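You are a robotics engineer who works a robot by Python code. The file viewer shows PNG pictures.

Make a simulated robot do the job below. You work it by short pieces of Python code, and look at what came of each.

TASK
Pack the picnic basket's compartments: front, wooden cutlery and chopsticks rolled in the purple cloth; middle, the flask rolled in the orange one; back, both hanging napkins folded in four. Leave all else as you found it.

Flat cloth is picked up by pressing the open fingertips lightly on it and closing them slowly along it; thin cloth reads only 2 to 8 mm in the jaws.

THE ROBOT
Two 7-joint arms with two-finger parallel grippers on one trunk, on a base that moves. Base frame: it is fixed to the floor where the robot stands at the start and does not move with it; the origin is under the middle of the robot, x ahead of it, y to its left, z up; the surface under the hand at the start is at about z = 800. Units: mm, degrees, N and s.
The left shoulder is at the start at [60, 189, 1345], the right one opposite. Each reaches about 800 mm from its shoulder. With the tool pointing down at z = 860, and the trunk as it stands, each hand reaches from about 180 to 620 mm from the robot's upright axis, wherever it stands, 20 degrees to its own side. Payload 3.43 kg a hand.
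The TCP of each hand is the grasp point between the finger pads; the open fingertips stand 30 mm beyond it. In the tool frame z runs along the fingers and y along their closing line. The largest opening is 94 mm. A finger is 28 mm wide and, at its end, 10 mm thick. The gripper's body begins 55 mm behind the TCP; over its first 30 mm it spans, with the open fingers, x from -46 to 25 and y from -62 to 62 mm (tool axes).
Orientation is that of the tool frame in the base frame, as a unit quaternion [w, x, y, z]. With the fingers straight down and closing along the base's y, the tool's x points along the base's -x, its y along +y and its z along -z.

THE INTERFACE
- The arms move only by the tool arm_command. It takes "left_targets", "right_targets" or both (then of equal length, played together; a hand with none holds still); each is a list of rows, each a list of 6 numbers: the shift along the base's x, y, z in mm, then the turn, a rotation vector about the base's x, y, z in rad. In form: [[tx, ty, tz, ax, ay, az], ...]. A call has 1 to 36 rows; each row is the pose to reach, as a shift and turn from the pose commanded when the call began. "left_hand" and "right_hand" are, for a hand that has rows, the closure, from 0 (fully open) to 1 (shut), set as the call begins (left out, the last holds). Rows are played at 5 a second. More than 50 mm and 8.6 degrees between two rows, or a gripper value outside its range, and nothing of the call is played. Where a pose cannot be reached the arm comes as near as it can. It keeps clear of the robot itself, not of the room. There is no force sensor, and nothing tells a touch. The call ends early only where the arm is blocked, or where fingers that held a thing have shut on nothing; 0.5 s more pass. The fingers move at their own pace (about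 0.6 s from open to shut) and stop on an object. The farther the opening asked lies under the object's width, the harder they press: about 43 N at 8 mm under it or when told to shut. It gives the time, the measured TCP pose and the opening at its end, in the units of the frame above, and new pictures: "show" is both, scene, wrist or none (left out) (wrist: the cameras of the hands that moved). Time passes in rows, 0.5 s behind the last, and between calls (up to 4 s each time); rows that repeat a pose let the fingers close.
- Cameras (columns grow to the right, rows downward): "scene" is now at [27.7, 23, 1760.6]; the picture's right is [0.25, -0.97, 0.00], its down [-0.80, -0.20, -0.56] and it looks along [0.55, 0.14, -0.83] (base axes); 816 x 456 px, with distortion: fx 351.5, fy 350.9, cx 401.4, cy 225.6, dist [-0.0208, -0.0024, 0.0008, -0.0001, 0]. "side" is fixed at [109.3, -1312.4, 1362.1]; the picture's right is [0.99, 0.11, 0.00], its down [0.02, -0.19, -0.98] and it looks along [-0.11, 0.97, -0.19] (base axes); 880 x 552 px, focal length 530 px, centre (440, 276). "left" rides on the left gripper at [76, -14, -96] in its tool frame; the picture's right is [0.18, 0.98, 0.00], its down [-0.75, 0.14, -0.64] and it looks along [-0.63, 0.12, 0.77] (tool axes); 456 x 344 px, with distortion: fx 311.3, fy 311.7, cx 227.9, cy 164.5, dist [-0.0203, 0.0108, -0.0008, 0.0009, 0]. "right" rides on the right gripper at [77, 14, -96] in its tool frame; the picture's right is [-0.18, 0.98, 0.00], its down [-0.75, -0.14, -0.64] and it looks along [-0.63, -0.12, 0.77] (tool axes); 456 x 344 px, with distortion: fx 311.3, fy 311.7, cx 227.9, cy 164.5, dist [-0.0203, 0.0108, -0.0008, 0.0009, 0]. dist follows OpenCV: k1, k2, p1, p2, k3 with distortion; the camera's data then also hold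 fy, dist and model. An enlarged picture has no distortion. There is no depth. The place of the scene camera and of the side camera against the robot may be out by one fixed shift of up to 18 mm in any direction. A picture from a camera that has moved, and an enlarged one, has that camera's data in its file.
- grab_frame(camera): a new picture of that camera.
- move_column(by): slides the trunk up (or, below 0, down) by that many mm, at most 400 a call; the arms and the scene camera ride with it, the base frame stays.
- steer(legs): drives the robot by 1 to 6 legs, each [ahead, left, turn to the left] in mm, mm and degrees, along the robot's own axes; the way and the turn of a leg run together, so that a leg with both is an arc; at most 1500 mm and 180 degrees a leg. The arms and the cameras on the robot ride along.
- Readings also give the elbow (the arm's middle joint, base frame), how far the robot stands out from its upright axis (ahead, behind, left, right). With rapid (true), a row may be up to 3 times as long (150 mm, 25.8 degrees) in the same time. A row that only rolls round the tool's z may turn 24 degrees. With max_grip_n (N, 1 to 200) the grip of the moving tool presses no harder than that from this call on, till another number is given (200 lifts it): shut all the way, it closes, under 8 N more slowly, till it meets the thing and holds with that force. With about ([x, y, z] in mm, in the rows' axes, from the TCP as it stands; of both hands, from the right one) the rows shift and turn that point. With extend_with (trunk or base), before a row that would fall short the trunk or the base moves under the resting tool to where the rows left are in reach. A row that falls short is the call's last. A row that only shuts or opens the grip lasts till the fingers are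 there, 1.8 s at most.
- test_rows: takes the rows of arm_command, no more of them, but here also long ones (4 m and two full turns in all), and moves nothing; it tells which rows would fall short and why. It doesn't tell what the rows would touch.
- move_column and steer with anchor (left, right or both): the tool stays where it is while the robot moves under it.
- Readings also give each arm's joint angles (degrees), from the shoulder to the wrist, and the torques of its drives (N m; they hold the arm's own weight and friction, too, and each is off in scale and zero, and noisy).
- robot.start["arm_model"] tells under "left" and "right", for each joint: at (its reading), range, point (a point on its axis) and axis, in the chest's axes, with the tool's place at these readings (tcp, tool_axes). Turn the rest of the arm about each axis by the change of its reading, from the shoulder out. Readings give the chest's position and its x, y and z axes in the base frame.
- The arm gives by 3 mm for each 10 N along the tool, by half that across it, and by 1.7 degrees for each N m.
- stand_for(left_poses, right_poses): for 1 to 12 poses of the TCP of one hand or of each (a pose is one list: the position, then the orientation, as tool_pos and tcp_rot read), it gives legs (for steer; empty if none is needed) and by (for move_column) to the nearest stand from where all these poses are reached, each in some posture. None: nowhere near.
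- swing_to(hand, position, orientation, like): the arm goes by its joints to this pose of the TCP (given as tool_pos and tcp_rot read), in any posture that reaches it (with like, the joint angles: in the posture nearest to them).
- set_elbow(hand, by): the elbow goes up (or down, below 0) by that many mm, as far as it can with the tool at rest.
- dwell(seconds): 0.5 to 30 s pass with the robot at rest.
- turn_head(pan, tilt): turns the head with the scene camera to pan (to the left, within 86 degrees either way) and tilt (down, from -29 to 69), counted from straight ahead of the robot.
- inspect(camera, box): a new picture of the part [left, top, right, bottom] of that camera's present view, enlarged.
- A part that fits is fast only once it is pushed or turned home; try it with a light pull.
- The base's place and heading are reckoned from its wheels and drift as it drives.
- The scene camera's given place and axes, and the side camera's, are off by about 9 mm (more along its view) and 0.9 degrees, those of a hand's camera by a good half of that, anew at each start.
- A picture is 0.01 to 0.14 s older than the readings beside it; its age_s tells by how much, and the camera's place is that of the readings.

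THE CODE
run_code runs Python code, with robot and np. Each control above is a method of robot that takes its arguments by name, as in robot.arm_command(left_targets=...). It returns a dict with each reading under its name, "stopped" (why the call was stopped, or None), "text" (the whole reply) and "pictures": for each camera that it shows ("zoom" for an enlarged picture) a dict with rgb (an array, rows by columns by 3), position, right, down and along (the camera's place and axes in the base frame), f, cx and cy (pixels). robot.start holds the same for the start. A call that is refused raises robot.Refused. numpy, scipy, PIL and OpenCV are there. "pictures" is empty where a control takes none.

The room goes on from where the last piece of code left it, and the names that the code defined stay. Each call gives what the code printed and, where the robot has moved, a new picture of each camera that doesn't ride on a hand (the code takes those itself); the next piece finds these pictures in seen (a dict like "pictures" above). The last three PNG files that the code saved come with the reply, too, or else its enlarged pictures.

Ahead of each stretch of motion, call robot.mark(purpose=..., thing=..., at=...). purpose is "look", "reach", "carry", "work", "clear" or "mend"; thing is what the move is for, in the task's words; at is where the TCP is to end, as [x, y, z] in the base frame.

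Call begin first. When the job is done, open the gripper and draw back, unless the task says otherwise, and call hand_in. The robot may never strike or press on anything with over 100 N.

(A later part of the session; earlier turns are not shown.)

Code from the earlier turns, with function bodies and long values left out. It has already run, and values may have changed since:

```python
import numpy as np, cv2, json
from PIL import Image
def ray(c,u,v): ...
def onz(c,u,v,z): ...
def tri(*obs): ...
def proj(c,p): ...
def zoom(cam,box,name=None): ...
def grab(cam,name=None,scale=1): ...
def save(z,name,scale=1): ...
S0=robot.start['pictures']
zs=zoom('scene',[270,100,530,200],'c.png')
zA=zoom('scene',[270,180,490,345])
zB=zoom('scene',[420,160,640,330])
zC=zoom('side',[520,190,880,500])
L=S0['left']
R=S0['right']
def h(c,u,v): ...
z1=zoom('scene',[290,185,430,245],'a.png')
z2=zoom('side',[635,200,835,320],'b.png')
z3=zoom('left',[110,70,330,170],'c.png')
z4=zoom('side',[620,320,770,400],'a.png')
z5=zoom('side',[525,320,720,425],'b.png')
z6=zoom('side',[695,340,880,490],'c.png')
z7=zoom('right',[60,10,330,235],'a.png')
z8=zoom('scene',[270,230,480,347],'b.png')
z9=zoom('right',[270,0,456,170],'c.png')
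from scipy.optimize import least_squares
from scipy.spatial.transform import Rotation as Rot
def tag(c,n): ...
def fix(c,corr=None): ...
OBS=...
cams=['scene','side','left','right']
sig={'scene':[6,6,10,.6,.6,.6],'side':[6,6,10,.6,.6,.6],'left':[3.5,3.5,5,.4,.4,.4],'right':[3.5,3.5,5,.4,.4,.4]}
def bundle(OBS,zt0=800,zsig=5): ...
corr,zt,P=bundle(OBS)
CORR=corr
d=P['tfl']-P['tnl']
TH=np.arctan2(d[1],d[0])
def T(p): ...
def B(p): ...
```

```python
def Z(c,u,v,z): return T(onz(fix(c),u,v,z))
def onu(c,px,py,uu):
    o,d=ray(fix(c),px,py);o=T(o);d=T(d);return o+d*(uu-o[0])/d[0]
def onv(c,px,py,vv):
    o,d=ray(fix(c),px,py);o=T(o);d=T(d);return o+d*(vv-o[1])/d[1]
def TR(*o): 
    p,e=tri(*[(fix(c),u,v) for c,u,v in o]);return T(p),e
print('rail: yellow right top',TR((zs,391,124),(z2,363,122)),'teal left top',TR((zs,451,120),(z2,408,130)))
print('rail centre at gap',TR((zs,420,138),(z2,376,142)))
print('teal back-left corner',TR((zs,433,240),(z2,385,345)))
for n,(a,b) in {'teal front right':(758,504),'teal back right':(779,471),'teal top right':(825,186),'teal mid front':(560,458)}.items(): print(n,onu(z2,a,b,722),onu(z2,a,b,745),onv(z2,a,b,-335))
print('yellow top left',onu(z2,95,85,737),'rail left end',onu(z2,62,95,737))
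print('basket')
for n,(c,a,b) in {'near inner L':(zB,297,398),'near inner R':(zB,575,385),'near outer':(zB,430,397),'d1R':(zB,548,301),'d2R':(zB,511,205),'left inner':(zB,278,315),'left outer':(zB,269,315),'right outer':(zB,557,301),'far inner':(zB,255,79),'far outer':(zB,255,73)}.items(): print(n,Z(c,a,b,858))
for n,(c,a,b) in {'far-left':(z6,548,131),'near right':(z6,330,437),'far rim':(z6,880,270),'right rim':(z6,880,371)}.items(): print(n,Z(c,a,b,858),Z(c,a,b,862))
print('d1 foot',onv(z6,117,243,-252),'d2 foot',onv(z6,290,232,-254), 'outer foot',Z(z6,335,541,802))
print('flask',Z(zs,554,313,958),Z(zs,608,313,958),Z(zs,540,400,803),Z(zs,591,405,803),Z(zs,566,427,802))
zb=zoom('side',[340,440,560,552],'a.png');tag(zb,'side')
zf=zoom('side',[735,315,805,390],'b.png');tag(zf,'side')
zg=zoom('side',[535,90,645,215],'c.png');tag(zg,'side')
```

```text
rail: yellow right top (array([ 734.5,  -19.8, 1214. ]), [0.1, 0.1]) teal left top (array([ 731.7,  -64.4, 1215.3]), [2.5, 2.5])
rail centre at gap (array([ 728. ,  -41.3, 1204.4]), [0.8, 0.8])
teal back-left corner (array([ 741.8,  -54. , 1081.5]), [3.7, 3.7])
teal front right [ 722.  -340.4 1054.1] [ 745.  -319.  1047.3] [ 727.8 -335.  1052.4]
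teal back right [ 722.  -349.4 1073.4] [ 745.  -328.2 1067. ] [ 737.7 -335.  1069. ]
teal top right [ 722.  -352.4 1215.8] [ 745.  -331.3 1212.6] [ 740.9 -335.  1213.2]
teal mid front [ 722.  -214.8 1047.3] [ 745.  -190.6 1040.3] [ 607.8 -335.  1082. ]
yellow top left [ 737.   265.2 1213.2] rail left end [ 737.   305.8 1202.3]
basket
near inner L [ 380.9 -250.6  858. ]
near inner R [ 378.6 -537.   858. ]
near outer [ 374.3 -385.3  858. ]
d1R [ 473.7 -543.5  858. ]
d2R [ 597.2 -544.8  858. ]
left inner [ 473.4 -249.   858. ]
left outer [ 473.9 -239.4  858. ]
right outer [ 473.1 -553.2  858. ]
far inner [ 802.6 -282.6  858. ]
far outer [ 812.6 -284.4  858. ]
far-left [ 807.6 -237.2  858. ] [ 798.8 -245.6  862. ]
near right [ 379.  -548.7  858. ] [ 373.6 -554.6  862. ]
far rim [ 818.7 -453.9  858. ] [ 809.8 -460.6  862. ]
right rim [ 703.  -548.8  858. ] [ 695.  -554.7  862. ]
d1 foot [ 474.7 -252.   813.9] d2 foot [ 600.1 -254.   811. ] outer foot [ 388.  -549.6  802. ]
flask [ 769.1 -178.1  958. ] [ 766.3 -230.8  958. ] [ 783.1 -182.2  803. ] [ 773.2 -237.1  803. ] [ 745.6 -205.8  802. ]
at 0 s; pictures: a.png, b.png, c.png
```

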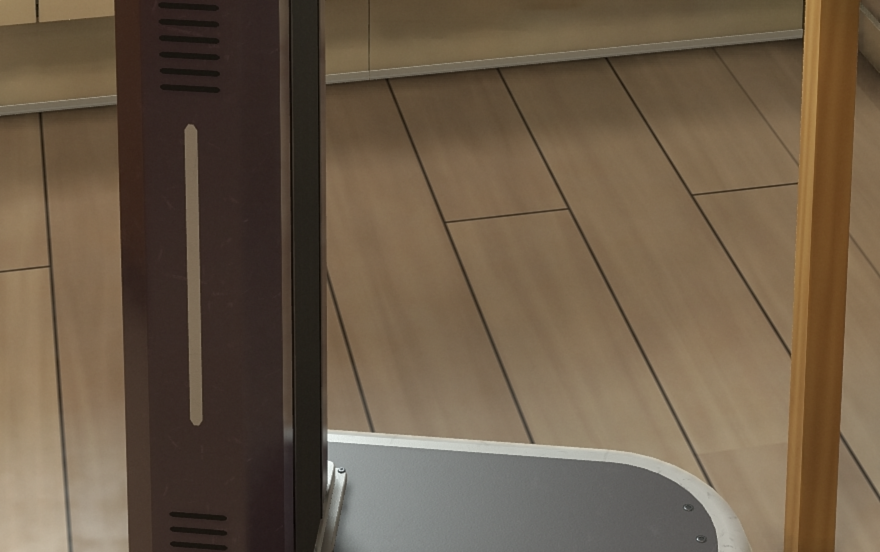

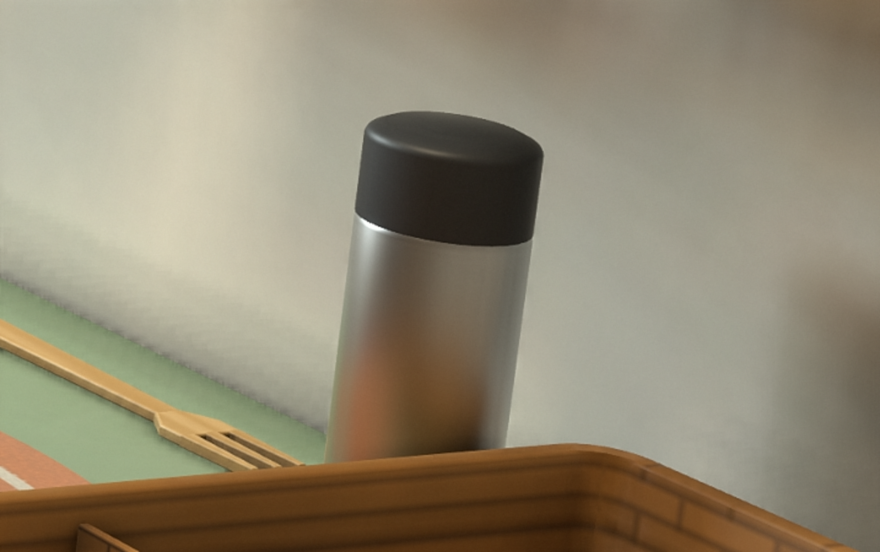

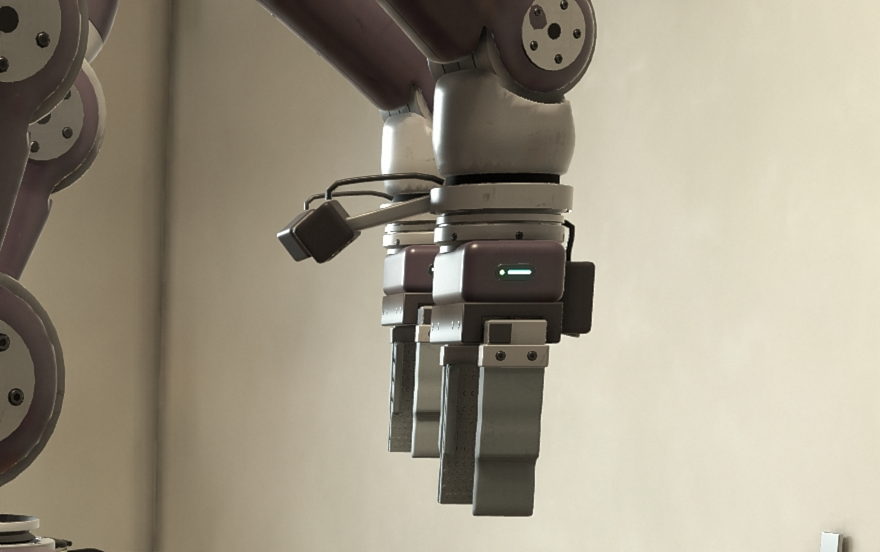

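```python
def ony(c,px,py,y):
    o,d=ray(fix(c),px,py);return o+d*(y-o[1])/d[1]
for W in (200,230,260,280):
    a=ony(zb,400,435,W);print(W,a,onz(fix(zb),620,450,a[2]),onz(fix(zb),715,488,a[2]),onz(fix(zb),750,550,a[2]))
print('leg',onv(z5,84,205,285),onv(z5,143,245,285),onv(zb,785,550,285),onv(zb,838,550,285))
sd=S0['side']
print('trunk',ony(sd,515,255,-200),ony(sd,397,258,-250),ony(sd,505,262,-250),ony(sd,420,360,-60))
AM=robot.start['arm_model']
def rotm(ax,a): return Rot.from_rotvec(np.array(ax)/np.linalg.norm(ax)*a).as_matrix()
def fk(hand,q):
    m=AM[hand];Rm=np.eye(3);t=np.zeros(3);pts=[]
    for i in range(7):
        p=np.array(m['point'][i]);pts.append(Rm@p+t)
        Ri=rotm(m['axis'][i],np.radians(q[i]-m['at'][i]));t=Rm@(p-Ri@p)+t;Rm=Rm@Ri
    return Rm@np.array(m['tcp'])+t,Rm@np.array(m['tool_axes']).T,np.array(pts)
def ik(hand,p,Rt,q0=None,w=0.02):
    m=AM[hand];lo,hi=np.array(m['range']).T
    q0=np.clip(np.array(m['at'] if q0 is None else q0,float),lo+.5,hi-.5)
    def r(q):
        a,b,_=fk(hand,q);return np.r_[a-p,Rot.from_matrix(b@Rt.T).as_rotvec()*300,w*(q-q0)]
    s=least_squares(r,q0,bounds=(lo,hi));return s.x,np.linalg.norm(s.fun[:6])
def Rz(a): return Rot.from_euler('z',a,degrees=True).as_matrix()
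def Ry(a): return Rot.from_euler('y',a,degrees=True).as_matrix()
def Rx(a): return Rot.from_euler('x',a,degrees=True).as_matrix()
RD=np.diag([-1.,1,-1])
def ori(yaw=0,pitch=0,roll=0):
    # table axes. pitch>0: fingers lean away from the camera side; roll about the horizontal tool-x line
    return Rz(yaw)@Rx(roll)@Ry(-pitch)@RD
def ikT(hand,p,Rt,stand,q0=None):
    return ik(hand,np.array(p,float)-np.array(stand),Rt,q0)
for stand in [(80,50,1170),(120,30,1170),(160,0,1200),(200,-20,1230)]:
    print(stand)
    for n,hd,tip,Rt in [('c2','left',(802,215,803),ori(-75,45,6)),('c2b','left',(802,215,803),ori(-65,50,8)),('fork','left',(792,-35,803),ori(-75,45,6)),('forkR','right',(792,-35,803),ori(75,45,-6)),
        ('place','left',(560,185,812),ori(-75,45,6)),('pnL','left',(395,290,803),ori(-90)),('pnR','right',(395,80,803),ori(90)),('pfR','right',(620,80,803),ori(90)),('bask','right',(427,-397,815),ori(90))]:
        p=np.array(tip)-30*Rt[:,2];q,e=ikT(hd,p,Rt,stand);print('  ',n,q,round(e,1),fk(hd,q)[2][5]+stand,fk(hd,q)[2][3]+stand)
```

```text
200 [-55.7 200.  242.7] [121.1 201.6 242.7] [195.  164.7 242.7] [218.7  98.4 242.7]
230 [-59.  230.  220.7] [121.3 231.6 220.7] [196.7 194.  220.7] [220.8 126.4 220.7]
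260 [-62.3 260.  198.6] [121.4 261.7 198.6] [198.3 223.3 198.6] [222.9 154.4 198.6]
280 [-64.6 280.  184. ] [121.5 281.7 184. ] [199.4 242.9 184. ] [224.3 173.  184. ]
leg [374.6 285.  753. ] [422.5 285.  718.4] [377.2 285.   18.1] [428.2 285.   10. ]
trunk [ 146.9 -200.  1183.9] [ -96.2 -250.  1180.8] [ 125.8 -250.  1177. ] [-78.2 -60.  890.1]
(80, 50, 1170)
   c2 [  11.3  103.8  -12.3   30.7   53.9   55.  -117.4] 51.2 [687.2 347.6 979.5] [ 444.6  299.  1094. ]
   c2b [  12.5  109.5  -12.3   22.6   60.    55.  -114.3] 24.8 [680.6 358.5 960.1] [ 434.5  303.7 1063.8]
   fork [-11.7 109.  -12.3  19.7  53.   45.7 -96.9] 38.7 [688.7 124.2 977.8] [ 436.2  176.4 1066.3]
   forkR [   4.6  109.   -12.3   19.7 -128.1  -57.6   72.2] 29.8 [ 698.5 -184.7  976.8] [ 441.6 -164.  1065.8]
   place [ 15.9  69.7   2.4 101.4 -91.5 -45.1   0.8] 0.0 [500.2 341.  977.3] [ 437.4  323.  1241.9]
   pnL [  11.4   43.1   26.1  119.8   -0.2   -8.9 -101.3] 0.0 [ 394.9  289.9 1038. ] [ 402.5  291.3 1310.5]
   pnR [-40.6  44.5  26.5 102.6   0.    6.5 -49.4] 0.1 [ 395.   80. 1038.] [ 345.6   37.8 1302.8]
   pfR [-24.5  76.4   0.8  59.1  -0.   43.8 -65.5] 0.0 [ 619.9   80.  1038. ] [ 426.9   -8.1 1209.3]
   bask [  41.8   48.9   19.5   96.    -0.2   15.7 -131.6] 0.1 [ 426.9 -397.  1050. ] [ 347.4 -326.2 1301.1]
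(120, 30, 1170)
   c2 [  14.2   99.7  -12.3   41.4   55.7   55.  -125. ] 31.5 [711.3 352.7 974.8] [ 485.8  295.6 1116.9]
   c2b [  15.8  103.3  -12.3   38.    64.1   55.  -125.5] 4.4 [702.9 366.3 953.8] [ 479.6  303.  1096.9]
   fork [-10.  109.7 -12.3  19.9  53.2  49.4 -98.8] 2.9 [728.8 121.  969.1] [ 476.5  165.5 1062.3]
   forkR [   3.3  102.6   -9.8   31.9 -124.   -54.7   65.3] 0.2 [ 732.  -190.9  968.4] [ 490.1 -177.3 1093.6]
   place [ 20.9  67.3   4.9 107.5 -90.3 -45.3  -8. ] 0.0 [500.1 341.  977.3] [ 466.5  328.  1247.5]
   pnL [  18.4   40.1   32.   122.9   -0.1  -14.9 -108.3] 0.0 [ 394.9  289.9 1038. ] [ 429.   301.1 1308.3]
   pnR [-48.   42.6  28.7 104.6   0.1   4.1 -42.2] 0.1 [ 394.9   80.  1038. ] [ 358.8   40.1 1305.3]
   pfR [-28.5  70.    4.9  68.2  -0.   37.  -61.5] 0.0 [ 619.9   80.  1038. ] [ 452.4  -11.  1233. ]
   bask [  43.7   43.7   24.2  103.8   -0.5    8.3 -133.2] 0.1 [ 426.9 -397.  1050. ] [ 373.7 -346.3 1312.6]
(160, 0, 1200)
   c2 [  18.4  100.5  -12.3   47.2   57.1   55.  -133.4] 22.8 [722.1 355.8 974.4] [ 518.4  287.8 1142.3]
   c2b [  20.3  101.5   -9.8   46.2   67.4   55.  -136.9] 0.2 [706.8 369.  952.8] [ 512.4  296.9 1129.9]
   fork [  -7.5   91.3    3.5   44.2   71.7   41.2 -127.1] 0.0 [732.2 120.9 968.4] [ 530.1  147.2 1149.4]
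   forkR [   0.2   93.6   -4.5   52.4 -109.9  -44.9   47. ] 0.1 [ 732.1 -191.   968.3] [ 536.5 -190.5 1158.3]
   place [ 28.5  71.5   6.8 107.6 -91.8 -44.8 -16.5] 0.0 [500.1 341.  977.3] [ 493.7  337.4 1249.8]
   pnL [  30.    44.3   37.9  119.9   -0.   -22.  -120. ] 0.0 [ 395.   289.9 1038. ] [ 454.8  324.4 1301.7]
   pnR [-56.8  52.3  21.6 106.2 -29.   -0.1  -4.1] 0.0 [ 395.   80. 1038.] [ 376.    51.2 1308.5]
   pfR [-33.9  71.1   7.2  70.4   0.   31.5 -56.1] 0.0 [ 620.   80. 1038.] [ 478.2  -15.2 1250.6]
   bask [ 44.9  37.6  42.1 100.3 -79.9   0.1 -55. ] 0.0 [ 427. -397. 1050.] [ 402.2 -372.7 1320.5]
(200, -20, 1230)
   c2 [  22.2  102.2  -12.3   51.6   58.1   55.  -140.9] 14.6 [730.7 360.5 973.1] [ 549.5  286.5 1162.8]
   c2b [  24.2   96.4    1.8   47.6   70.1   54.4 -146.9] 0.0 [706.9 369.2 952.7] [ 541.6  294.9 1156.4]
   fork [ -5.7  94.2  -6.5  64.3 -94.3 -39.6  32.7] 0.1 [732.2 121.  968.3] [ 575.5  136.4 1190.8]
   forkR [ -2.2  91.   -0.5  61.8 -96.9 -41.1  32.1] 0.0 [ 732.2 -191.   968.3] [ 575.7 -197.2 1191.5]
   place [ 35.6  76.3   8.2 106.7 -93.3 -43.5 -24.3] 0.0 [500.1 341.  977.3] [ 515.2  351.7 1249.2]
   pnL [  41.8   49.7   42.4  115.9    0.   -27.8 -131.8] 0.0 [ 395.   289.8 1038. ] [ 466.2  353.5 1293.3]
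   pnR [-64.8  51.7  33.2  95.2 -24.9  -0.1  -0.3] 0.0 [ 395.   80. 1038.] [ 380.2   49.  1308.5]
   pfR [-38.7  72.5   9.5  72.1   0.   25.9 -51.3] 0.0 [ 620.   80. 1038.] [ 503.3  -13.5 1266. ]
   bask [ 48.1  23.9  73.6  82.5 -81.6   0.1 -56.5] 0.0 [ 427. -397. 1050.] [ 403.6 -371.4 1320.5]
at 0 s; pictures: none, as the robot has not moved
```

```python
def sols(hd,tip,Rt,stand):
    p=np.array(tip)-30*Rt[:,2];out=[]
    for q0 in ([0,60,5,80,0,30,0],[0,60,5,80,70,40,0],[0,60,5,80,-70,40,0],[0,60,5,80,110,-50,0],[0,60,5,80,-110,-50,0]):
        q0=np.array(q0,float)
        best=None
        for j7 in (-120,0,120):
            q0[6]=j7;q,e=ikT(hd,p,Rt,stand,q0)
            if best is None or e<best[1]-0.5: best=(q,e)
        q,e=best
        if e<1 and not any(abs(q[4]-o[4])<40 and abs(q[6]-o[6])<60 for o in out): out.append(q)
    return out
for stand in [(135,25,1170),(180,-45,1200)]:
    print(stand)
    for n,hd,tip,Rt in [('c1','left',(697,190,808),ori(96,-35,0)),('spoon','left',(750,215,808),ori(95,-40,-3)),('c2','left',(802,205,808),ori(105,-45,-8)),('fork','left',(792,-40,808),ori(105,-50,-8)),
        ('place','left',(560,185,820),ori(96,-35,0)),('placeb','left',(560,185,820),ori(105,-45,-8))]:
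        print('  ',n,Rt[:,2].round(2).tolist())
        for q in sols(hd,tip,Rt,stand): print('      ',q,fk(hd,q)[2][5]+stand,fk(hd,q)[2][3]+stand)
print(robot.test_rows(left_targets=[[100,0,-200,0,0,0],[200,0,-400,0,0,1.0]]))
```

```text
(135, 25, 1170)
   c1 [0.06, -0.57, -0.82]
       [  12.8   79.    -1.7   67.7 -132.7  -50.8 -132.7] [ 682.9  324.2 1000.4] [ 504.1  283.4 1202.1]
       [12.8 79.6 -3.  68.6 47.4 50.7 47.2] [ 682.8  324.  1000.5] [ 504.4  283.4 1202.6]
   spoon [0.1, -0.64, -0.76]
       [  15.9   97.    -8.6   38.3 -136.   -67.  -124.8] [727.4 364.8 987.7] [ 498.9  299.7 1121.3]
   c2 [0.28, -0.66, -0.7]
   fork [0.28, -0.72, -0.64]
       [  -9.1   97.3   -7.3   42.9 -106.7  -43.8 -124.8] [725.1 128.6 957.5] [ 506.   163.3 1115.9]
       [-9.1 97.8 -8.6 43.8 73.5 43.8 55. ] [725.  128.4 957.6] [ 506.2  163.1 1116.5]
   place [0.06, -0.57, -0.82]
       [  16.8   59.7    9.2  103.5 -110.9  -37.1 -167.5] [ 545.9  319.2 1012.4] [ 478.6  298.7 1275.8]
       [ 16.7  62.3   4.1 106.6  69.8  36.9  11.7] [ 545.9  319.  1012.5] [ 480.8  299.3 1276.5]
   placeb [0.28, -0.66, -0.7]
       [  22.8   30.5   72.3   63.3 -103.2  -47.2 -172. ] [494.7 339.6 984.4] [ 403.6  301.2 1238.5]
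       [ 22.8  63.1   9.8 109.6  92.5  45.6 -14.7] [494.7 339.5 984.6] [ 473.5  330.4 1256.2]
(180, -45, 1200)
   c1 [0.06, -0.57, -0.82]
       [  22.2   80.2    0.2   70.8 -134.2  -50.2 -142.8] [ 682.9  324.2 1000.4] [ 533.9  263.2 1220.4]
       [22.2 80.8 -1.3 71.8 45.9 50.1 37. ] [ 682.9  324.  1000.5] [ 534.2  263.4 1220.9]
   spoon [0.1, -0.64, -0.76]
       [  24.4   96.6   -6.7   43.7 -137.5  -66.5 -135.1] [727.4 364.8 987.7] [ 527.1  273.7 1148.5]
   c2 [0.28, -0.66, -0.7]
       [  23.5  104.6   -9.3   32.8 -127.9  -64.8 -130.7] [736.6 359.6 972.5] [ 521.7  266.  1111.7]
   fork [0.28, -0.72, -0.64]
       [  -1.7   88.9    0.2   60.1  -95.2  -45.3 -148.8] [725.1 128.6 957.5] [ 556.6  133.4 1171.7]
       [-1.7 90.5 -3.4 62.3 85.1 45.3 30.7] [725.  128.4 957.6] [ 557.6  133.3 1172.7]
   place [0.06, -0.57, -0.82]
       [  29.8   56.6   24.5   93.7 -120.3  -37.4 -172. ] [ 545.9  319.2 1012.4] [ 494.4  289.5 1278.5]
       [ 29.8  66.4   5.4 105.6  62.9  36.1   4.1] [ 545.9  319.  1012.5] [ 505.2  295.6 1281. ]
   placeb [0.28, -0.66, -0.7]
       [  37.5   33.5   80.9   50.3 -117.5  -51.1 -172. ] [494.7 339.6 984.4] [ 411.4  275.6 1236. ]
       [ 37.5  68.6   9.8 106.4  80.   44.6 -17.7] [494.7 339.5 984.6] [ 484.8  331.8 1256.9]
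{'stopped': None, 'text': 'every row is in reach', 'every row is in reach': '', 'pictures': {}}
at 0 s; pictures: scene, side
```

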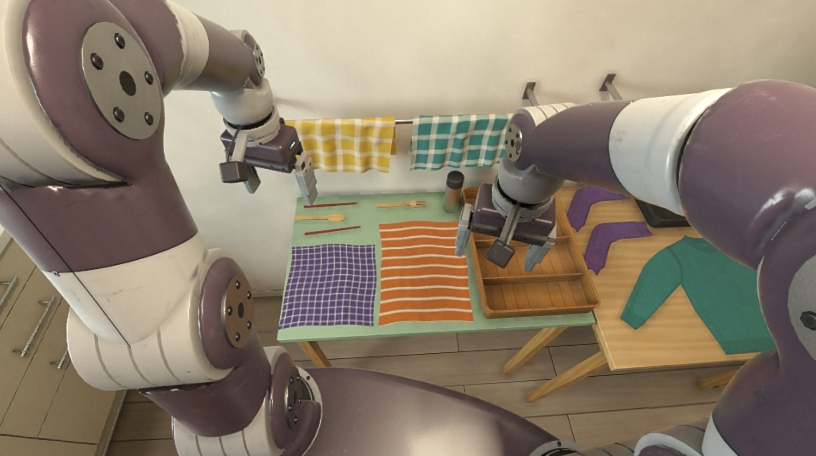

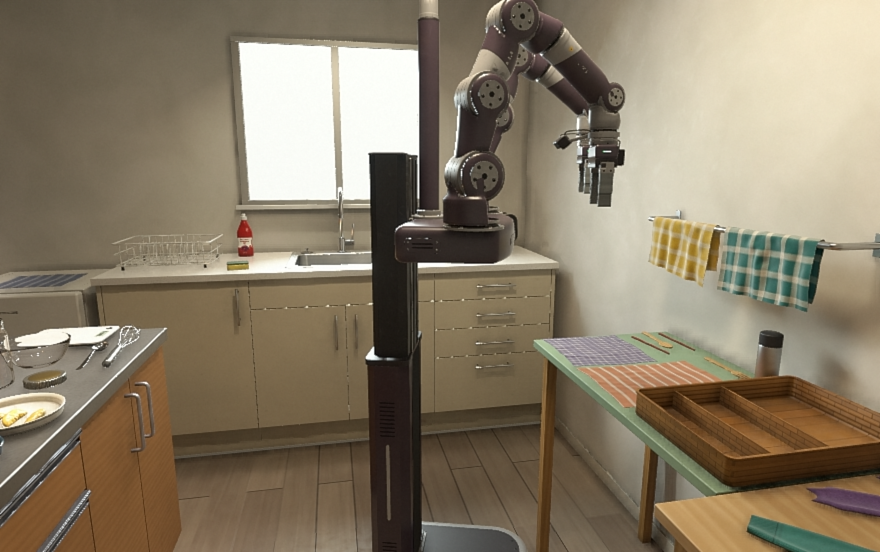

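```python
def vline(o1,o2):
    a,da=ray(fix(o1[0]),*o1[1:]);b,db=ray(fix(o2[0]),*o2[1:])
    t=np.linalg.solve(np.c_[da[:2],-db[:2]],b[:2]-a[:2]);return T(a+t[0]*da),T(b+t[1]*db)
print('left leg corner',vline((z8,150,430),(z5,103,215)))
print('right leg foot',Z(S0['scene'],507,372,0),Z(S0['scene'],530,398,0))
def margin(hd,q):
    lo,hi=np.array(AM[hd]['range']).T;return np.minimum(q-lo,hi-q)
for stand in [(220,-50,1230),(250,-50,1230),(250,-50,1290),(280,-50,1290)]:
    print(stand)
    for n,hd,tip,Rt in [('c1','left',(697,190,808),ori(96,-35,0)),('spoon','left',(750,215,808),ori(95,-40,-3)),('c2','left',(802,205,808),ori(102,-42,-7)),('fork','left',(792,-40,808),ori(102,-45,-7)),
        ('place','left',(560,185,820),ori(96,-35,0)),('placeb','left',(560,185,820),ori(102,-45,-7))]:
        q,e=ikT(hd,np.array(tip)-30*Rt[:,2],Rt,stand,[20,70,10,80,60,40,30])
        print('   ',n,q,round(e,1),fk(hd,q)[2][5]+stand,fk(hd,q)[2][3]+stand)
zz=zoom('scene',[280,330,380,390],'a.png')
zz2=zoom('scene',[470,290,650,420],'b.png')
```

```text
left leg corner (array([380.3, 263.2, 681.8]), array([380.3, 263.2, 752.7]))
right leg foot [ 393.4 -524.2    0. ] [ 275.3 -604.     0. ]
(220, -50, 1230)
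    c1 [24.7 77.9  8.1 73.2 49.5 45.6 28.2] 0.0 [ 682.9  324.  1000.5] [ 565.8  270.  1240.7]
    spoon [ 26.4  94.9 -12.3  65.8  47.5  55.   31.7] 11.2 [718.6 356.7 991. ] [ 565.3  280.4 1203.2]
    c2 [ 24.4  99.4 -12.2  55.7  54.2  55.   35.9] 8.8 [741.6 348.  984. ] [ 567.4  268.8 1178.2]
    fork [-2.5 84.3  8.6 62.5 85.1 41.8 26. ] 0.0 [737.6 118.3 973. ] [ 593.2  124.3 1204.1]
    place [34.1 59.9 27.2 95.  64.5 34.1 -3.1] 0.0 [ 546.   319.1 1012.5] [ 525.1  304.8 1284. ]
    placeb [ 42.1  63.   31.   91.6  72.   43.5 -17.1] 0.0 [505.7 343.4 984.9] [ 499.2  337.4 1257.4]
(250, -50, 1230)
    c1 [26.4 73.9 11.7 79.2 52.8 42.5 21.4] 0.0 [ 682.9  324.  1000.5] [ 589.4  277.5 1252.3]
    spoon [28.4 87.6 -0.4 64.9 47.7 55.  27.9] 0.0 [727.4 364.6 987.8] [ 589.2  289.7 1210.5]
    c2 [26.2 90.   1.7 56.1 55.7 54.3 30.4] 0.0 [748.5 354.4 981.4] [ 592.6  277.6 1191.5]
    fork [-2.7 78.5 14.7 68.7 92.6 41.6 16.1] 0.0 [737.7 118.3 973. ] [ 620.5  123.5 1219.1]
    place [37.3 56.7 32.6 96.6 66.6 32.3 -9.5] 0.0 [ 546.   319.1 1012.5] [ 540.7  315.  1285. ]
    placeb [ 46.2  60.9  34.9  93.4  71.6  41.9 -22. ] 0.0 [505.7 343.4 984.9] [ 511.7  349.5 1257.4]
(250, -50, 1290)
    c1 [26.4 85.8  9.9 69.  52.7 42.5 21.5] 0.0 [ 682.9  324.  1000.5] [ 588.9  277.2 1252.1]
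    spoon [ 28.3 104.6 -12.1  58.7  47.4  55.   28.7] 4.1 [724.3 361.7 989.4] [ 582.4  285.2 1209.3]
    c2 [ 26.  109.  -12.2  48.6  54.5  55.   32.7] 4.2 [745.3 351.3 983.1] [ 581.6  271.2 1185.8]
    fork [-2.7 92.1 10.8 57.5 90.9 41.5 18.4] 0.0 [737.7 118.3 973. ] [ 614.1  123.8 1215.9]
    place [ 37.3  68.2  33.   85.8  68.   31.9 -11.1] 0.0 [ 546.   319.1 1012.5] [ 544.4  317.7 1285.1]
    placeb [ 46.2  73.3  33.4  82.6  71.8  41.8 -22.3] 0.0 [505.7 343.4 984.9] [ 512.3  350.2 1257.4]
(280, -50, 1290)
    c1 [28.4 82.1 14.  74.2 56.3 39.6 14.2] 0.0 [ 682.9  324.  1000.5] [ 612.7  286.  1261.2]
    spoon [30.2 94.   4.5 58.  48.8 52.7 23.2] 0.0 [727.4 364.6 987.8] [ 606.8  294.2 1221.9]
    c2 [27.8 98.4  2.2 51.7 57.4 52.5 25.1] 0.0 [748.5 354.4 981.4] [ 610.   281.2 1204.5]
    fork [-2.9 86.6 17.4 63.  98.4 42.   8.6] 0.0 [737.7 118.3 973. ] [ 642.5  122.8 1228.4]
    place [ 41.1  65.2  39.   86.1  69.2  30.1 -16.9] 0.0 [ 546.   319.1 1012.5] [ 556.7  328.4 1284.8]
    placeb [ 50.9  71.8  37.1  83.8  70.4  39.9 -26.6] 0.0 [505.7 343.4 984.9] [ 521.6  362.8 1256.4]
at 0 s; pictures: a.png, b.png
```

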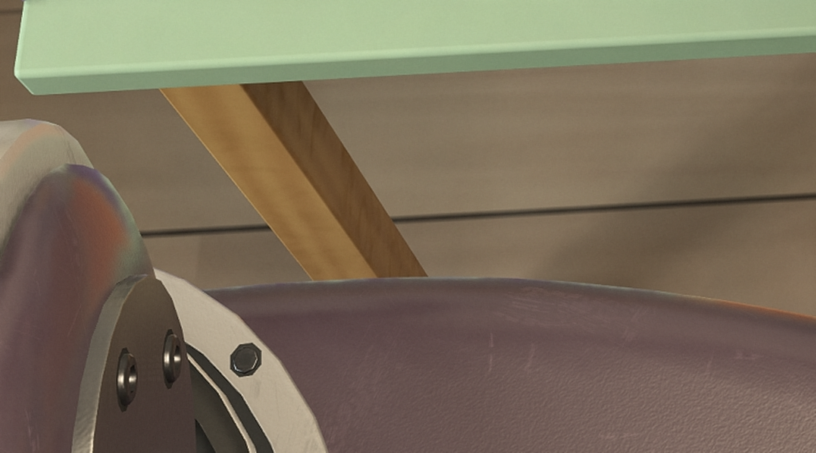

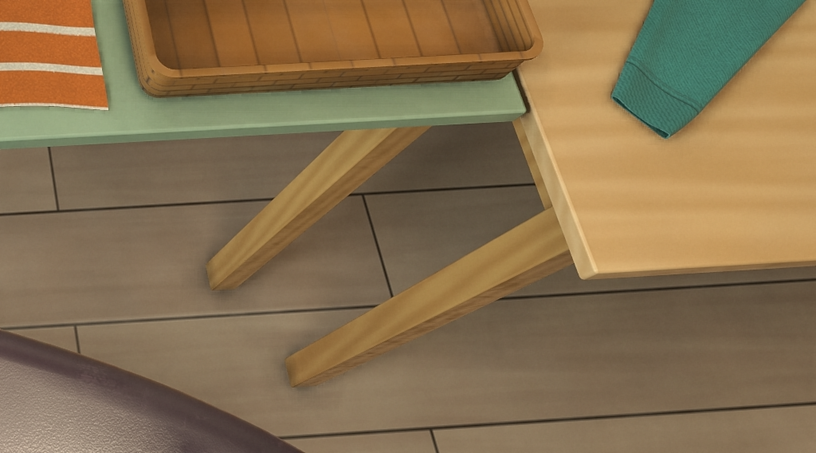

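```python
from scipy.interpolate import PchipInterpolator, CubicSpline
TH0=TH; OFF=np.zeros(3)   # table frame: base = Rz(TH)*table + OFF
def RB(): return Rz(np.degrees(TH))
def B(p): return RB()@np.array(p,float)+OFF
def T(p): return RB().T@(np.array(p,float)-OFF)
def Tv(d): return RB().T@np.array(d,float)
def onu(c,px,py,uu):
    o,d=ray(fix(c),px,py);o=T(o);d=Tv(d);return o+d*(uu-o[0])/d[0]
def onv(c,px,py,vv):
    o,d=ray(fix(c),px,py);o=T(o);d=Tv(d);return o+d*(vv-o[1])/d[1]
def q2R(q): return Rot.from_quat([q[1],q[2],q[3],q[0]]).as_matrix()
def R2q(Rm): x,y,z,w=Rot.from_matrix(Rm).as_quat();return [w,x,y,z]
ST=dict(robot.start);CMD={}
def upd(r):
    for k,v in r.items():
        if k not in('pictures',): ST[k]=v
def meas(hd): return T(ST[hd+'_tool_pos']),RB().T@q2R(ST[hd+'_tcp_rot'])
def sync(*hs):
    for hd in hs or ('left','right'): CMD[hd]=(np.array(ST[hd+'_tool_pos'],float),q2R(ST[hd+'_tcp_rot']))
def cmd(hd): return T(CMD[hd][0]),RB().T@CMD[hd][1]
sync()
def chest():
    return np.array(ST['chest position'],float),np.array(ST['chest axes'],float).T
def plan(keys,speed=40,rs=7.5,n=None):
    # keys: {hand:[(p,R),...]} in table axes, same length; smooth path through them
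    hs=list(keys);K={hd:[cmd(hd)]+[(np.array(p,float),Rm) for p,Rm in keys[hd]] for hd in hs}
    m=len(K[hs[0]]);t=[0]
    for i in range(1,m):
        t.append(t[-1]+max(1e-2,max(max(np.linalg.norm(K[hd][i][0]-K[hd][i-1][0])/speed,np.degrees(Rot.from_matrix(K[hd][i][1]@K[hd][i-1][1].T).magnitude())/rs) for hd in hs)))
    t=np.array(t);F={}
    for hd in hs:
        Pp=PchipInterpolator(t,np.array([k[0] for k in K[hd]]))
        from scipy.spatial.transform import Slerp
        F[hd]=(Pp,Slerp(t,Rot.from_matrix([k[1] for k in K[hd]])))
    N=n or max(2,int(np.ceil(t[-1]))+1)
    while True:
        w=np.ones(N)
        if N>=4: w[0]=.55;w[-1]=.4;w[-2]=.8
        s=np.minimum(np.cumsum(w)/w.sum()*t[-1],t[-1])
        out={hd:list(zip(F[hd][0](s),F[hd][1](s).as_matrix())) for hd in hs};ok=True
        for hd in hs:
            pr=K[hd][0]
            for x in out[hd]:
                if np.linalg.norm(x[0]-pr[0])>49 or np.degrees(Rot.from_matrix(x[1]@pr[1].T).magnitude())>8.45: ok=False
                pr=x
        if ok: return out
        N+=1
def rows(hd,path):
    p0,R0=CMD[hd];return [list(map(float,np.r_[B(p)-p0,Rot.from_matrix(RB()@Rm@R0.T).as_rotvec()])) for p,Rm in path]
def simq(hd,path,q=None,ch=None):
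    cp,cR=ch or chest();q=np.array(ST[hd+'_joint angles'] if q is None else q,float);out=[]
    for p,Rm in path:
        q,e=ik(hd,cR.T@(B(p)-cp),cR.T@RB()@Rm,q);pts=np.array([T(cR@x+cp) for x in fk(hd,q)[2]]);out.append((q,e,pts))
    return out
def spheres(p,Rm,pts):
    S=[(p+Rm@np.array(x,float),r) for x,r in [((0,35,-70),25),((0,-35,-70),25),((-25,0,-75),24),((0,0,-120),36),((0,0,-160),38),((80,0,-98),24)]]
    S+=[(pts[5],48)]+[(pts[5]+(pts[3]-pts[5])*a,45+10*a) for a in (.2,.4,.6,.8,1)]
    return S
BOX={'yellow':((716,-25,1036),(750,275,1214)),'teal':((716,-345,1040),(750,-55,1214)),'rail':((722,-420,1195),(850,315,1214)),'wall':((848,-2e3,0),(2e3,2e3,3e3)),'flask':((744,-233,802),(798,-179,960)),'basket':((372,-555,802),(813,-239,861)),'table':((350,-550,700),(846,317,802))}
def clear(p,Rm,pts):
    o={}
    for n,(a,b) in BOX.items():
        o[n]=min(np.linalg.norm(c-np.clip(c,a,b))-r for c,r in spheres(p,Rm,pts))
    return o
def check(pl,verbose=False):
    for hd,path in pl.items():
        s=simq(hd,path);cl=[clear(p,Rm,x[2]) for (p,Rm),x in zip(path,s)]
        print(hd,len(path),'rows; err',round(max(x[1] for x in s),1),'end q',s[-1][0],'max dq',np.abs(np.diff([ST[hd+'_joint angles']]+[x[0] for x in s],axis=0)).max(0),{n:int(min(c[n] for c in cl)) for n in BOX if min(c[n] for c in cl)<60})
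        if verbose:
            for (p,Rm),x in zip(path,s): print('   ',p,x[0],round(x[1],1))
    if len(path)<=36: print(robot.test_rows(**{hd+'_targets':rows(hd,path) for hd,path in pl.items()})['text'])
PIC={}
def status(hs=('left','right')):
    for hd in hs:
        p,Rm=meas(hd);c,Rc=cmd(hd)
        print(hd,'at',p,'err',p-c,np.degrees(Rot.from_matrix(Rm@Rc.T).as_rotvec()),'w',ST[hd+'_width'],'q',ST[hd+'_joint angles'],'tq',ST[hd+'_joint torques'])
def run(pl,width=None,free=False,**kw):
    a={hd+'_targets':rows(hd,path) for hd,path in pl.items()}
    for hd,w in (width or {}).items(): a[hd+'_hand']=float(np.clip(1-w/94,0,1))
    r=robot.arm_command(**a,**kw);upd(r)
    for hd,path in pl.items(): CMD[hd]=(B(path[-1][0]),RB()@path[-1][1])
    if r['stopped']: print('STOPPED',r['stopped'],r['text'])
    status(list(pl))
    if free: sync(*pl)
    return r
def hold(*hs,n=1): return {hd:[cmd(hd)]*n for hd in hs}
def zoom(cam,box,name=None):
    z=robot.inspect(camera=cam,box=[int(round(b)) for b in box])['pictures']['zoom'];z['cam']=cam
    if name: Image.fromarray(z['rgb']).save(name)
    return z
def grab(cam,name=None,scale=1):
    z=robot.grab_frame(camera=cam)['pictures'][cam];z['cam']=cam
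    if name: save(z,name,scale)
    return z
def standT():
    x,y,hh=ST['robot x, y, heading'];return T([x,y,0])[:2],hh-np.degrees(TH)
def drive(u,v,hd=0):
    x,y,hh=ST['robot x, y, heading'];d=B([u,v,0])-[x,y,0];d[2]=0;turn=np.degrees(TH)+hd-hh;a=np.radians(turn)
    l=Rz(-(hh+turn/2))@d/(np.sinc(a/2/np.pi))
    r=robot.steer(legs=[[float(l[0]),float(l[1]),float(turn)]]);upd(r);sync()
    print(r['stopped'],'stand',standT());return r
def column(by):
    r=robot.move_column(by=by);upd(r);sync();print(r['stopped'],ST['chest position'])
robot.mark(purpose='reach',thing='wooden spoon',at=B([750,222,830]).tolist())
r=drive(275,-62)
column(-105)
status()
```

```text
None stand (array([275.2, -61.2]), np.float64(0.10146126290852209))
None [281.0, 28.5, 1239.1]
left at [ 644.5  241.1 1213.7] err [0. 0. 0.] [0. 0. 0.] w 93.9 q [19.8, 13.4, -6.8, 118.8, 0.3, 55.0, -19.8] tq [-0.28, -6.42, -4.94, -4.19, 0.05, -0.03, -0.06]
right at [ 621.  -113.5 1205.8] err [0. 0. 0.] [0. 0. 0.] w 93.9 q [-25.1, 5.1, 5.2, 117.0, 0.1, 52.3, 24.8] tq [-0.05, -7.49, -6.74, -4.63, -0.01, -0.09, 0.05]
at 4 s; pictures: scene, side
```

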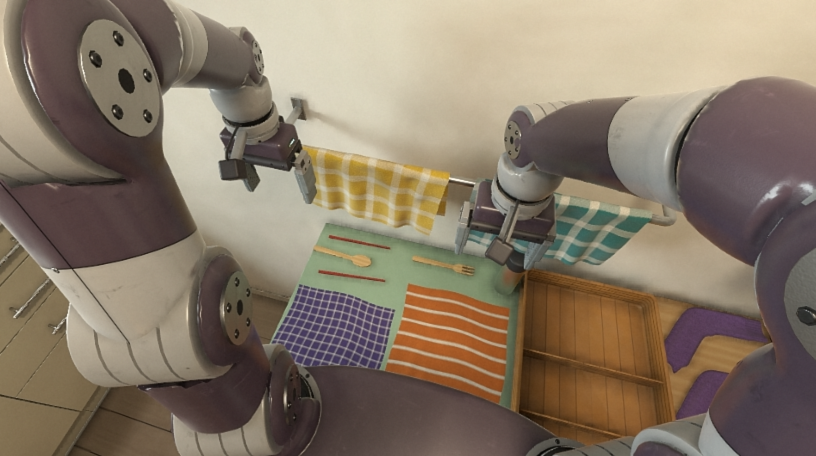

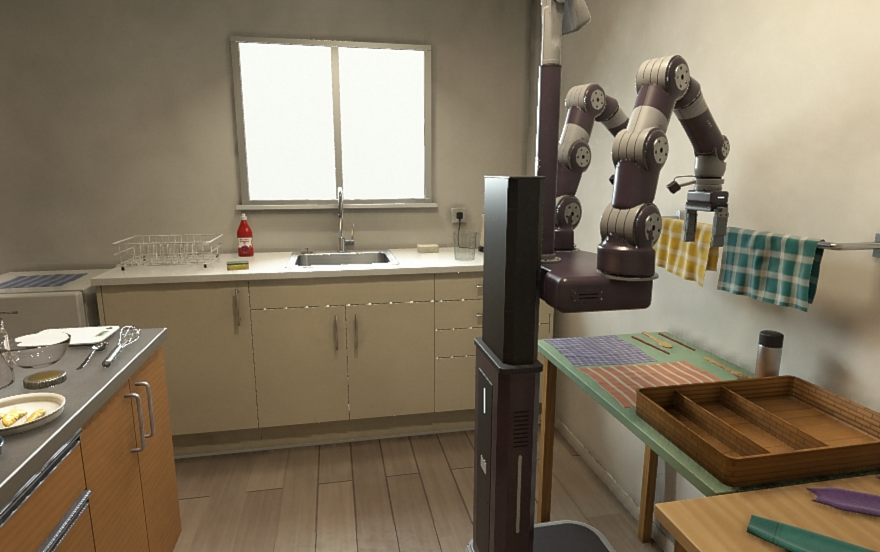

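```python
LM={n:Rz(np.degrees(TH0)).T@p for n,p in P.items()}
def PJ(c,p): return proj(fix(c),B(p))
def over(c,pts,name,scale=1,col=(0,0,255)):
    im=cv2.resize(c['rgb'],None,fx=scale,fy=scale,interpolation=cv2.INTER_CUBIC) if scale!=1 else c['rgb'].copy()
    for p in pts:
        q=(PJ(c,p)+.5)*scale-.5
        if np.all(np.abs(q)<5000): cv2.drawMarker(im,tuple(int(round(x)) for x in q),col,cv2.MARKER_CROSS,9,1)
    Image.fromarray(im).save(name)
def zat(cam,p,half,name=None,pts=(),scale=1):
    c=grab(cam);q=PJ(c,p);H,W=c['rgb'].shape[:2];hx=half;hy=half*H/W
    x0=np.clip(q[0]-hx,0,W-2*hx);y0=np.clip(q[1]-hy,0,H-2*hy)
    z=zoom(cam,[x0,y0,x0+2*hx,y0+2*hy])
    if name: over(z,pts,name,scale)
    return z
s1=zat('scene',(740,100,802),115,'a.png',LM.values())
l1=grab('left');over(l1,LM.values(),'b.png',2)
r1=grab('right');over(r1,LM.values(),'c.png',2)
```

```text
at 4 s; pictures: a.png, b.png, c.png
```

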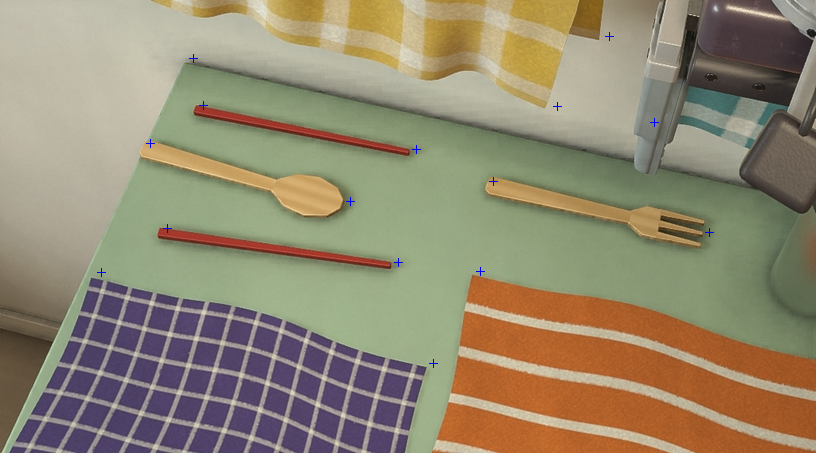

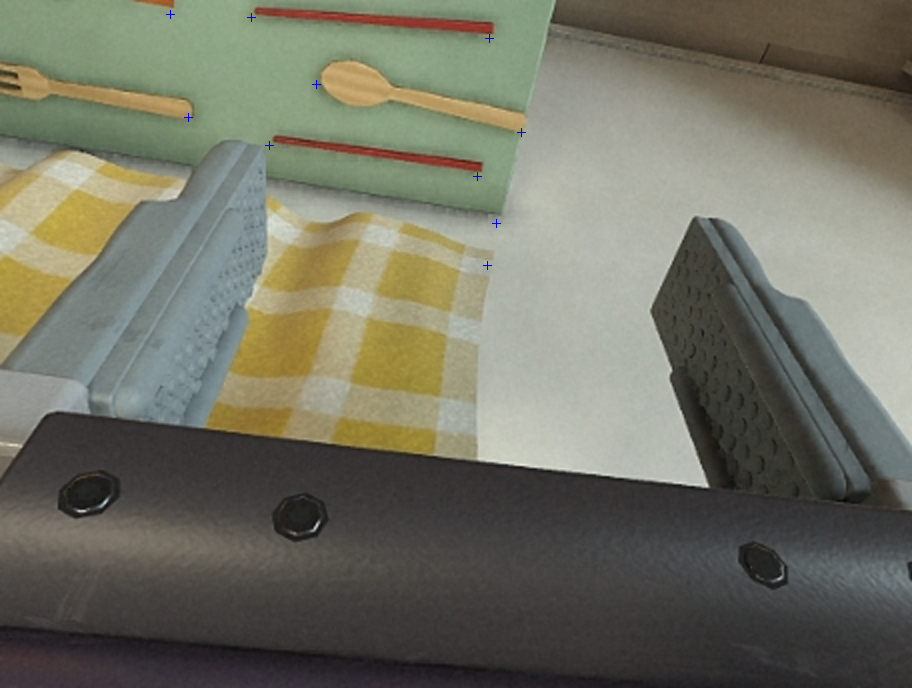

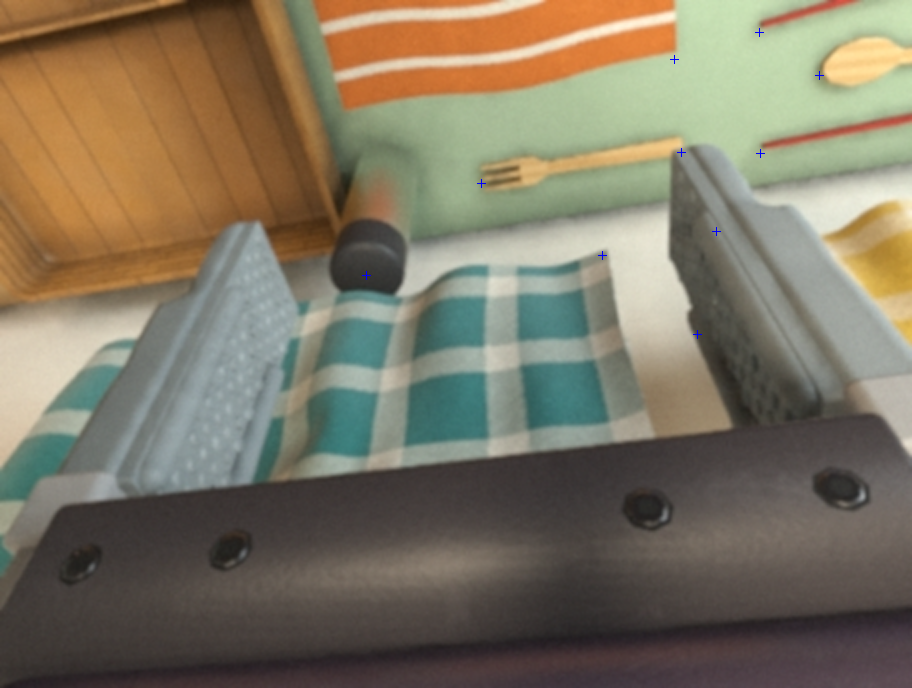

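```python
for c in [s1,l1,r1]: c['st']=1
def h(c,u,v): return (c,(u+.5)/2-.5,(v+.5)/2-.5)
new={'pfl':[(s1,91,278)],'pfr':[(s1,426,367)],'ofl':[(s1,472,275),h(l1,173,7),h(r1,676,51)],'c1L':[(s1,159,231),h(l1,493,28)],'c1R':[(s1,391,264),h(l1,255,10),h(r1,760,24)],
'c2L':[(s1,195,108),h(l1,482,167)],'c2R':[(s1,409,151),h(l1,273,138),h(r1,761,145)],'spL':[(s1,141,148),h(l1,526,122)],'spR':[(s1,343,203),h(l1,320,77),h(r1,821,68)],
'fkL':[(s1,486,185),h(l1,193,109)],'fkR':[(s1,703,233),h(r1,482,176)],'tfl':[(s1,185,62),h(l1,502,213)],'yfr':[(s1,545,108)],'ybr':[(s1,599,39)],'yfl':[h(l1,494,251)],'tfl2':[h(r1,607,249)],'flasktop':[h(r1,368,269)]}
for k,v in new.items(): OBS[k][0].extend(v)
STO={1:np.zeros(3)}
def fixw(c,corr,sto):
    d=fix(c,corr);s=c.get('st',0)
    if s:
        x=sto[s];Rm=Rz(x[2]);d['position']=Rm@d['position']+[x[0],x[1],0]
        for k in('right','down','along'): d[k]=Rm@d[k]
    return d
def bundle(OBS,zt0=800,zsig=5,pj=0):
    names=list(OBS);sts=list(STO);n0=25+3*len(sts)
    P0=np.array([tri(*[(fixw(c,CORR,STO),u,v) for c,u,v in OBS[n][0]])[0] for n in names])
    def un(x): return {k:x[6*i:6*i+6] for i,k in enumerate(cams)},x[24],{s:x[25+3*i:28+3*i] for i,s in enumerate(sts)},x[n0:].reshape(-1,3)
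    def res(x):
        corr,zt,sto,P=un(x);r=[];cache={}
        for n,p in zip(names,P):
            for c,u,v in OBS[n][0]:
                if id(c) not in cache: cache[id(c)]=fixw(c,corr,sto)
                r+=list((proj(cache[id(c)],p)-[u,v])/1.5)
            if OBS[n][1] is not None: r.append((p[2]-zt-OBS[n][1])/1.0)
        for k in cams: r+=list(corr[k]/np.array(sig[k]))
        for s in sts: r+=list(sto[s]/[15,15,1.5])
        r.append((zt-zt0)/zsig)
        return np.array(r)
    s=least_squares(res,np.r_[np.concatenate([CORR[k] for k in cams]),zt0,np.concatenate([STO[s] for s in sts]),P0.ravel()],loss='soft_l1',f_scale=2)
    corr,zt,sto,P=un(s.x);return corr,zt,sto,dict(zip(names,P))
corr,zt,sto,P=bundle(OBS);CORR=corr;STO=sto
print(zt,{k:v.round(2).tolist() for k,v in sto.items()})
for k in corr: print(k,np.round(corr[k],2).tolist())
LM={n:Rz(np.degrees(TH0)).T@p for n,p in P.items()}
for n,p in P.items(): print(n,LM[n],round(max(np.abs(proj(fixw(c,CORR,STO),p)-[u,v]).max() for c,u,v in OBS[n][0]),1))
def usestand(s):
    global TH,OFF
    x=STO[s];TH=TH0-np.radians(x[2]);OFF=-Rz(x[2]).T@np.array([x[0],x[1],0])
usestand(1);status()
```

```text
802.101355662583 {1: [3.26, 1.6, -0.3]}
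scene [8.78, -0.54, 17.71, 0.78, 0.06, -0.46]
side [2.69, 6.06, -4.83, -0.08, 0.03, -0.15]
left [1.81, 1.43, -0.81, 0.33, -0.24, 0.43]
right [0.36, -2.05, -6.47, 0.09, -0.51, -0.28]
pfr [635.6  49.9 803.6] 2.8
pfl [639.8 308.8 804.2] 2.6
pnl [375.6 314.3 803.8] 0.8
pnr [372.   57.2 804.5] 0.5
ofl [713.6  35.  804.6] 1.0
onl [370.3  42.7 803.9] 0.3
onr [ 368.  -219.5  804.3] 1.9
c1L [685.7 273.6 808.4] 1.1
c1R [704.3  95.8 808. ] 1.3
c2L [797.6 287.9 808.3] 1.1
c2R [802.7 109.1 808.5] 1.7
spL [752.8 315.8 807.3] 1.2
spR [744.7 145.9 807.9] 1.4
fkL [790.1  43.3 807.3] 1.6
fkR [ 790.7 -126.7  806.6] 1.4
tfl [843.1 315.5 802.1] 1.9
tnl [347.8 313.8 802.1] 0.1
d1L [ 474.4 -253.6  853.1] 0.6
d2L [ 598.8 -255.2  853.3] 2.2
yfr [ 720.2   -3.1 1036. ] 1.3
yfl [ 722.9  271.  1063.6] 0.7
ybr [ 740.8  -25.8 1085.5] 0.6
tfl2 [ 719.1  -61.  1043.7] 1.3
flasktop [ 766.4 -205.9  959.4] 1.4
left at [ 649.3  238.3 1213.7] err [0. 0. 0.] [0. 0. 0.] w 93.9 q [19.8, 13.4, -6.8, 118.8, 0.3, 55.0, -19.8] tq [-0.28, -6.42, -4.94, -4.19, 0.05, -0.03, -0.06]
right at [ 624.  -116.2 1205.8] err [0. 0. 0.] [0. 0. 0.] w 93.9 q [-25.1, 5.1, 5.2, 117.0, 0.1, 52.3, 24.8] tq [-0.05, -7.49, -6.74, -4.63, -0.01, -0.09, 0.05]
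at 4 s; pictures: none, as the robot has not moved
```

```python
def low(Rm,w):
    # offset TCP -> lowest fingertip point
    c=[Rm@np.array([x,y,30.]) for x in(-13.5,13.5) for y in(-w/2-9.5,w/2+9.5)];return min(x[2] for x in c)
def cornerTCP(u,v,zlow,Rm,w):
    # TCP so that the low corner of the pads is over (u,v) and the lowest point is at zlow
    sx=-1 if Rm[2,0]>0 else 1
    if abs(Rm[2,0])<0.05: sx=0
    o=Rm@np.array([sx*13.5,0,30.]);return np.array([u-o[0],v-o[1],zlow-low(Rm,w)])
Rs=ori(91,-38,-4)
pre=cornerTCP(748.3,224,835,Rs,34)
pl=plan({'left':[((615,235,1060),ori(45,-15,0)),((650,232,905),ori(85,-36,-4)),(pre,Rs)],
         'right':[((590,-160,1100),ori(35)),((560,-200,1000),ori(75)),((550,-210,970),ori(90))]})
check(pl,True)
Rt=ori(100,-42,-7);print(simq('left',[(cornerTCP(800,203,802,Rt,22),Rt)],q=[25,90,0,60,50,50,30]))
```

```text
left 16 rows; err 0.0 end q [30.4 78.1  2.3 76.4 46.1 51.5 20.9] max dq [2.4 5.7 3.  8.2 6.9 3.5 6.4] {'yellow': 12, 'rail': 14, 'wall': 46}
    [ 643.4  238.  1200.7] [ 20.2  14.3  -5.8 119.7   0.4  53.7 -16.4] 0.0
    [ 634.1  237.5 1176.7] [ 20.9  15.7  -4.  121.5   0.9  51.  -10.3] 0.0
    [ 626.7  236.9 1152.5] [ 21.7  17.9  -2.3 122.5   1.7  48.4  -4.6] 0.0
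    [ 621.2  236.4 1128. ] [ 22.5  20.6  -0.5 122.9   2.9  45.8   0.8] 0.0
    [ 617.5  235.9 1103.2] [ 23.4  23.9   1.2 122.5   4.4  43.3   5.8] 0.0
    [ 615.4  235.4 1078.2] [ 24.2  27.6   2.8 121.5   6.4  41.1  10.4] 0.0
    [ 615.1  234.9 1052.8] [ 25.5  31.8   4.2 119.8   9.8  39.3  12.9] 0.0
    [ 616.7  234.3 1025.4] [ 27.9  36.7   5.8 117.3  16.4  38.   10.8] 0.0
    [620.5 233.6 996.5] [ 30.1  42.1   7.3 114.   23.2  37.4   8.5] 0.0
    [626.2 233.  967.9] [ 32.   47.7   8.6 110.   30.   37.7   6.4] 0.0
    [633.7 232.5 941. ] [ 33.7  53.4   9.4 105.5  36.3  39.    5.1] 0.0
    [643.1 232.1 917.5] [ 35.2  58.9   9.7 100.9  41.9  41.1   4.9] 0.0
    [656.1 232.  898.8] [35.8 63.6  9.4 96.5 45.8 43.2  6. ] 0.0
    [689.9 231.8 883.5] [33.6 69.3  7.1 89.1 46.7 46.  11. ] 0.0
    [726.8 231.8 873.2] [31.4 75.   4.  81.  46.4 49.6 17.4] 0.0
    [745.9 231.8 868.7] [30.4 78.1  2.3 76.4 46.1 51.5 20.9] 0.0
right 16 rows; err 0.0 end q [-10.7  22.1  33.5 130.6  -0.   -6.2 -79.3] max dq [ 1.3  3.1  2.5  2.5  3.7  4.6 10.3] {}
    [ 620.9 -120.1 1196.5] [-24.7   5.2   6.1 118.1   0.1  50.3  21.4] 0.0
    [ 615.4 -127.2 1179.7] [-23.9   4.9   7.8 120.7   0.1  46.4  15. ] 0.0
    [ 609.9 -134.2 1162.8] [-23.1   4.8   9.5 123.    0.1  42.5   8.6] 0.0
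    [ 604.5 -141.2 1145.9] [-22.2   4.9  11.4 125.    0.1  38.6   2.2] 0.0
    [ 599.1 -148.1 1129.1] [-21.4   5.3  13.3 126.9   0.1  34.5  -4.2] 0.0
    [ 593.8 -155.  1112.2] [-20.4   6.   15.2 128.4   0.   30.4 -10.7] 0.0
    [ 588.5 -161.9 1095.3] [-19.4   6.8  17.3 129.7   0.   26.1 -17.5] 0.0
    [ 583.2 -169.1 1077.7] [-18.3   8.   19.6 130.8   0.   21.6 -25.4] 0.0
    [ 577.9 -176.5 1059.7] [-17.1   9.6  22.  131.5   0.   17.  -33.4] 0.0
    [ 572.7 -183.8 1041.9] [-15.8  11.3  24.5 131.9   0.   12.4 -41.4] 0.0
    [ 567.6 -190.6 1024.8] [-14.6  13.3  26.9 131.8   0.    8.  -49.5] 0.0
    [ 562.9 -196.7 1009.1] [-13.4  15.3  29.2 131.5   0.    4.  -57.4] 0.0
    [ 558.5 -201.7  995.3] [-12.4  18.3  29.6 132.   -3.7   0.  -61.1] 0.0
    [ 554.4 -205.9  983. ] [-11.6  20.1  31.5 131.4  -0.1  -3.  -71.4] 0.0
    [ 551.4 -208.7  974.2] [-11.   21.5  32.9 130.8  -0.   -5.2 -76.7] 0.0
    [ 550. -210.  970.] [-10.7  22.1  33.5 130.6  -0.   -6.2 -79.3] 0.0
every row is in reach
[(array([27.7, 86.9,  2.6, 64.5, 57.3, 52.2, 22.7]), np.float64(0.0031996625727671183), array([[ 338.5,  127.8, 1139.6],
       [ 338.5,  127.8, 1239.6],
       [ 479. ,  201.2, 1248.1],
       [ 619.9,  274.8, 1214.8],
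       [ 681. ,  306.8, 1152.1],
       [ 752.4,  344.1,  986.8],
       [ 766.8,  299.2,  935.1]]))]
at 4 s; pictures: scene, side
```

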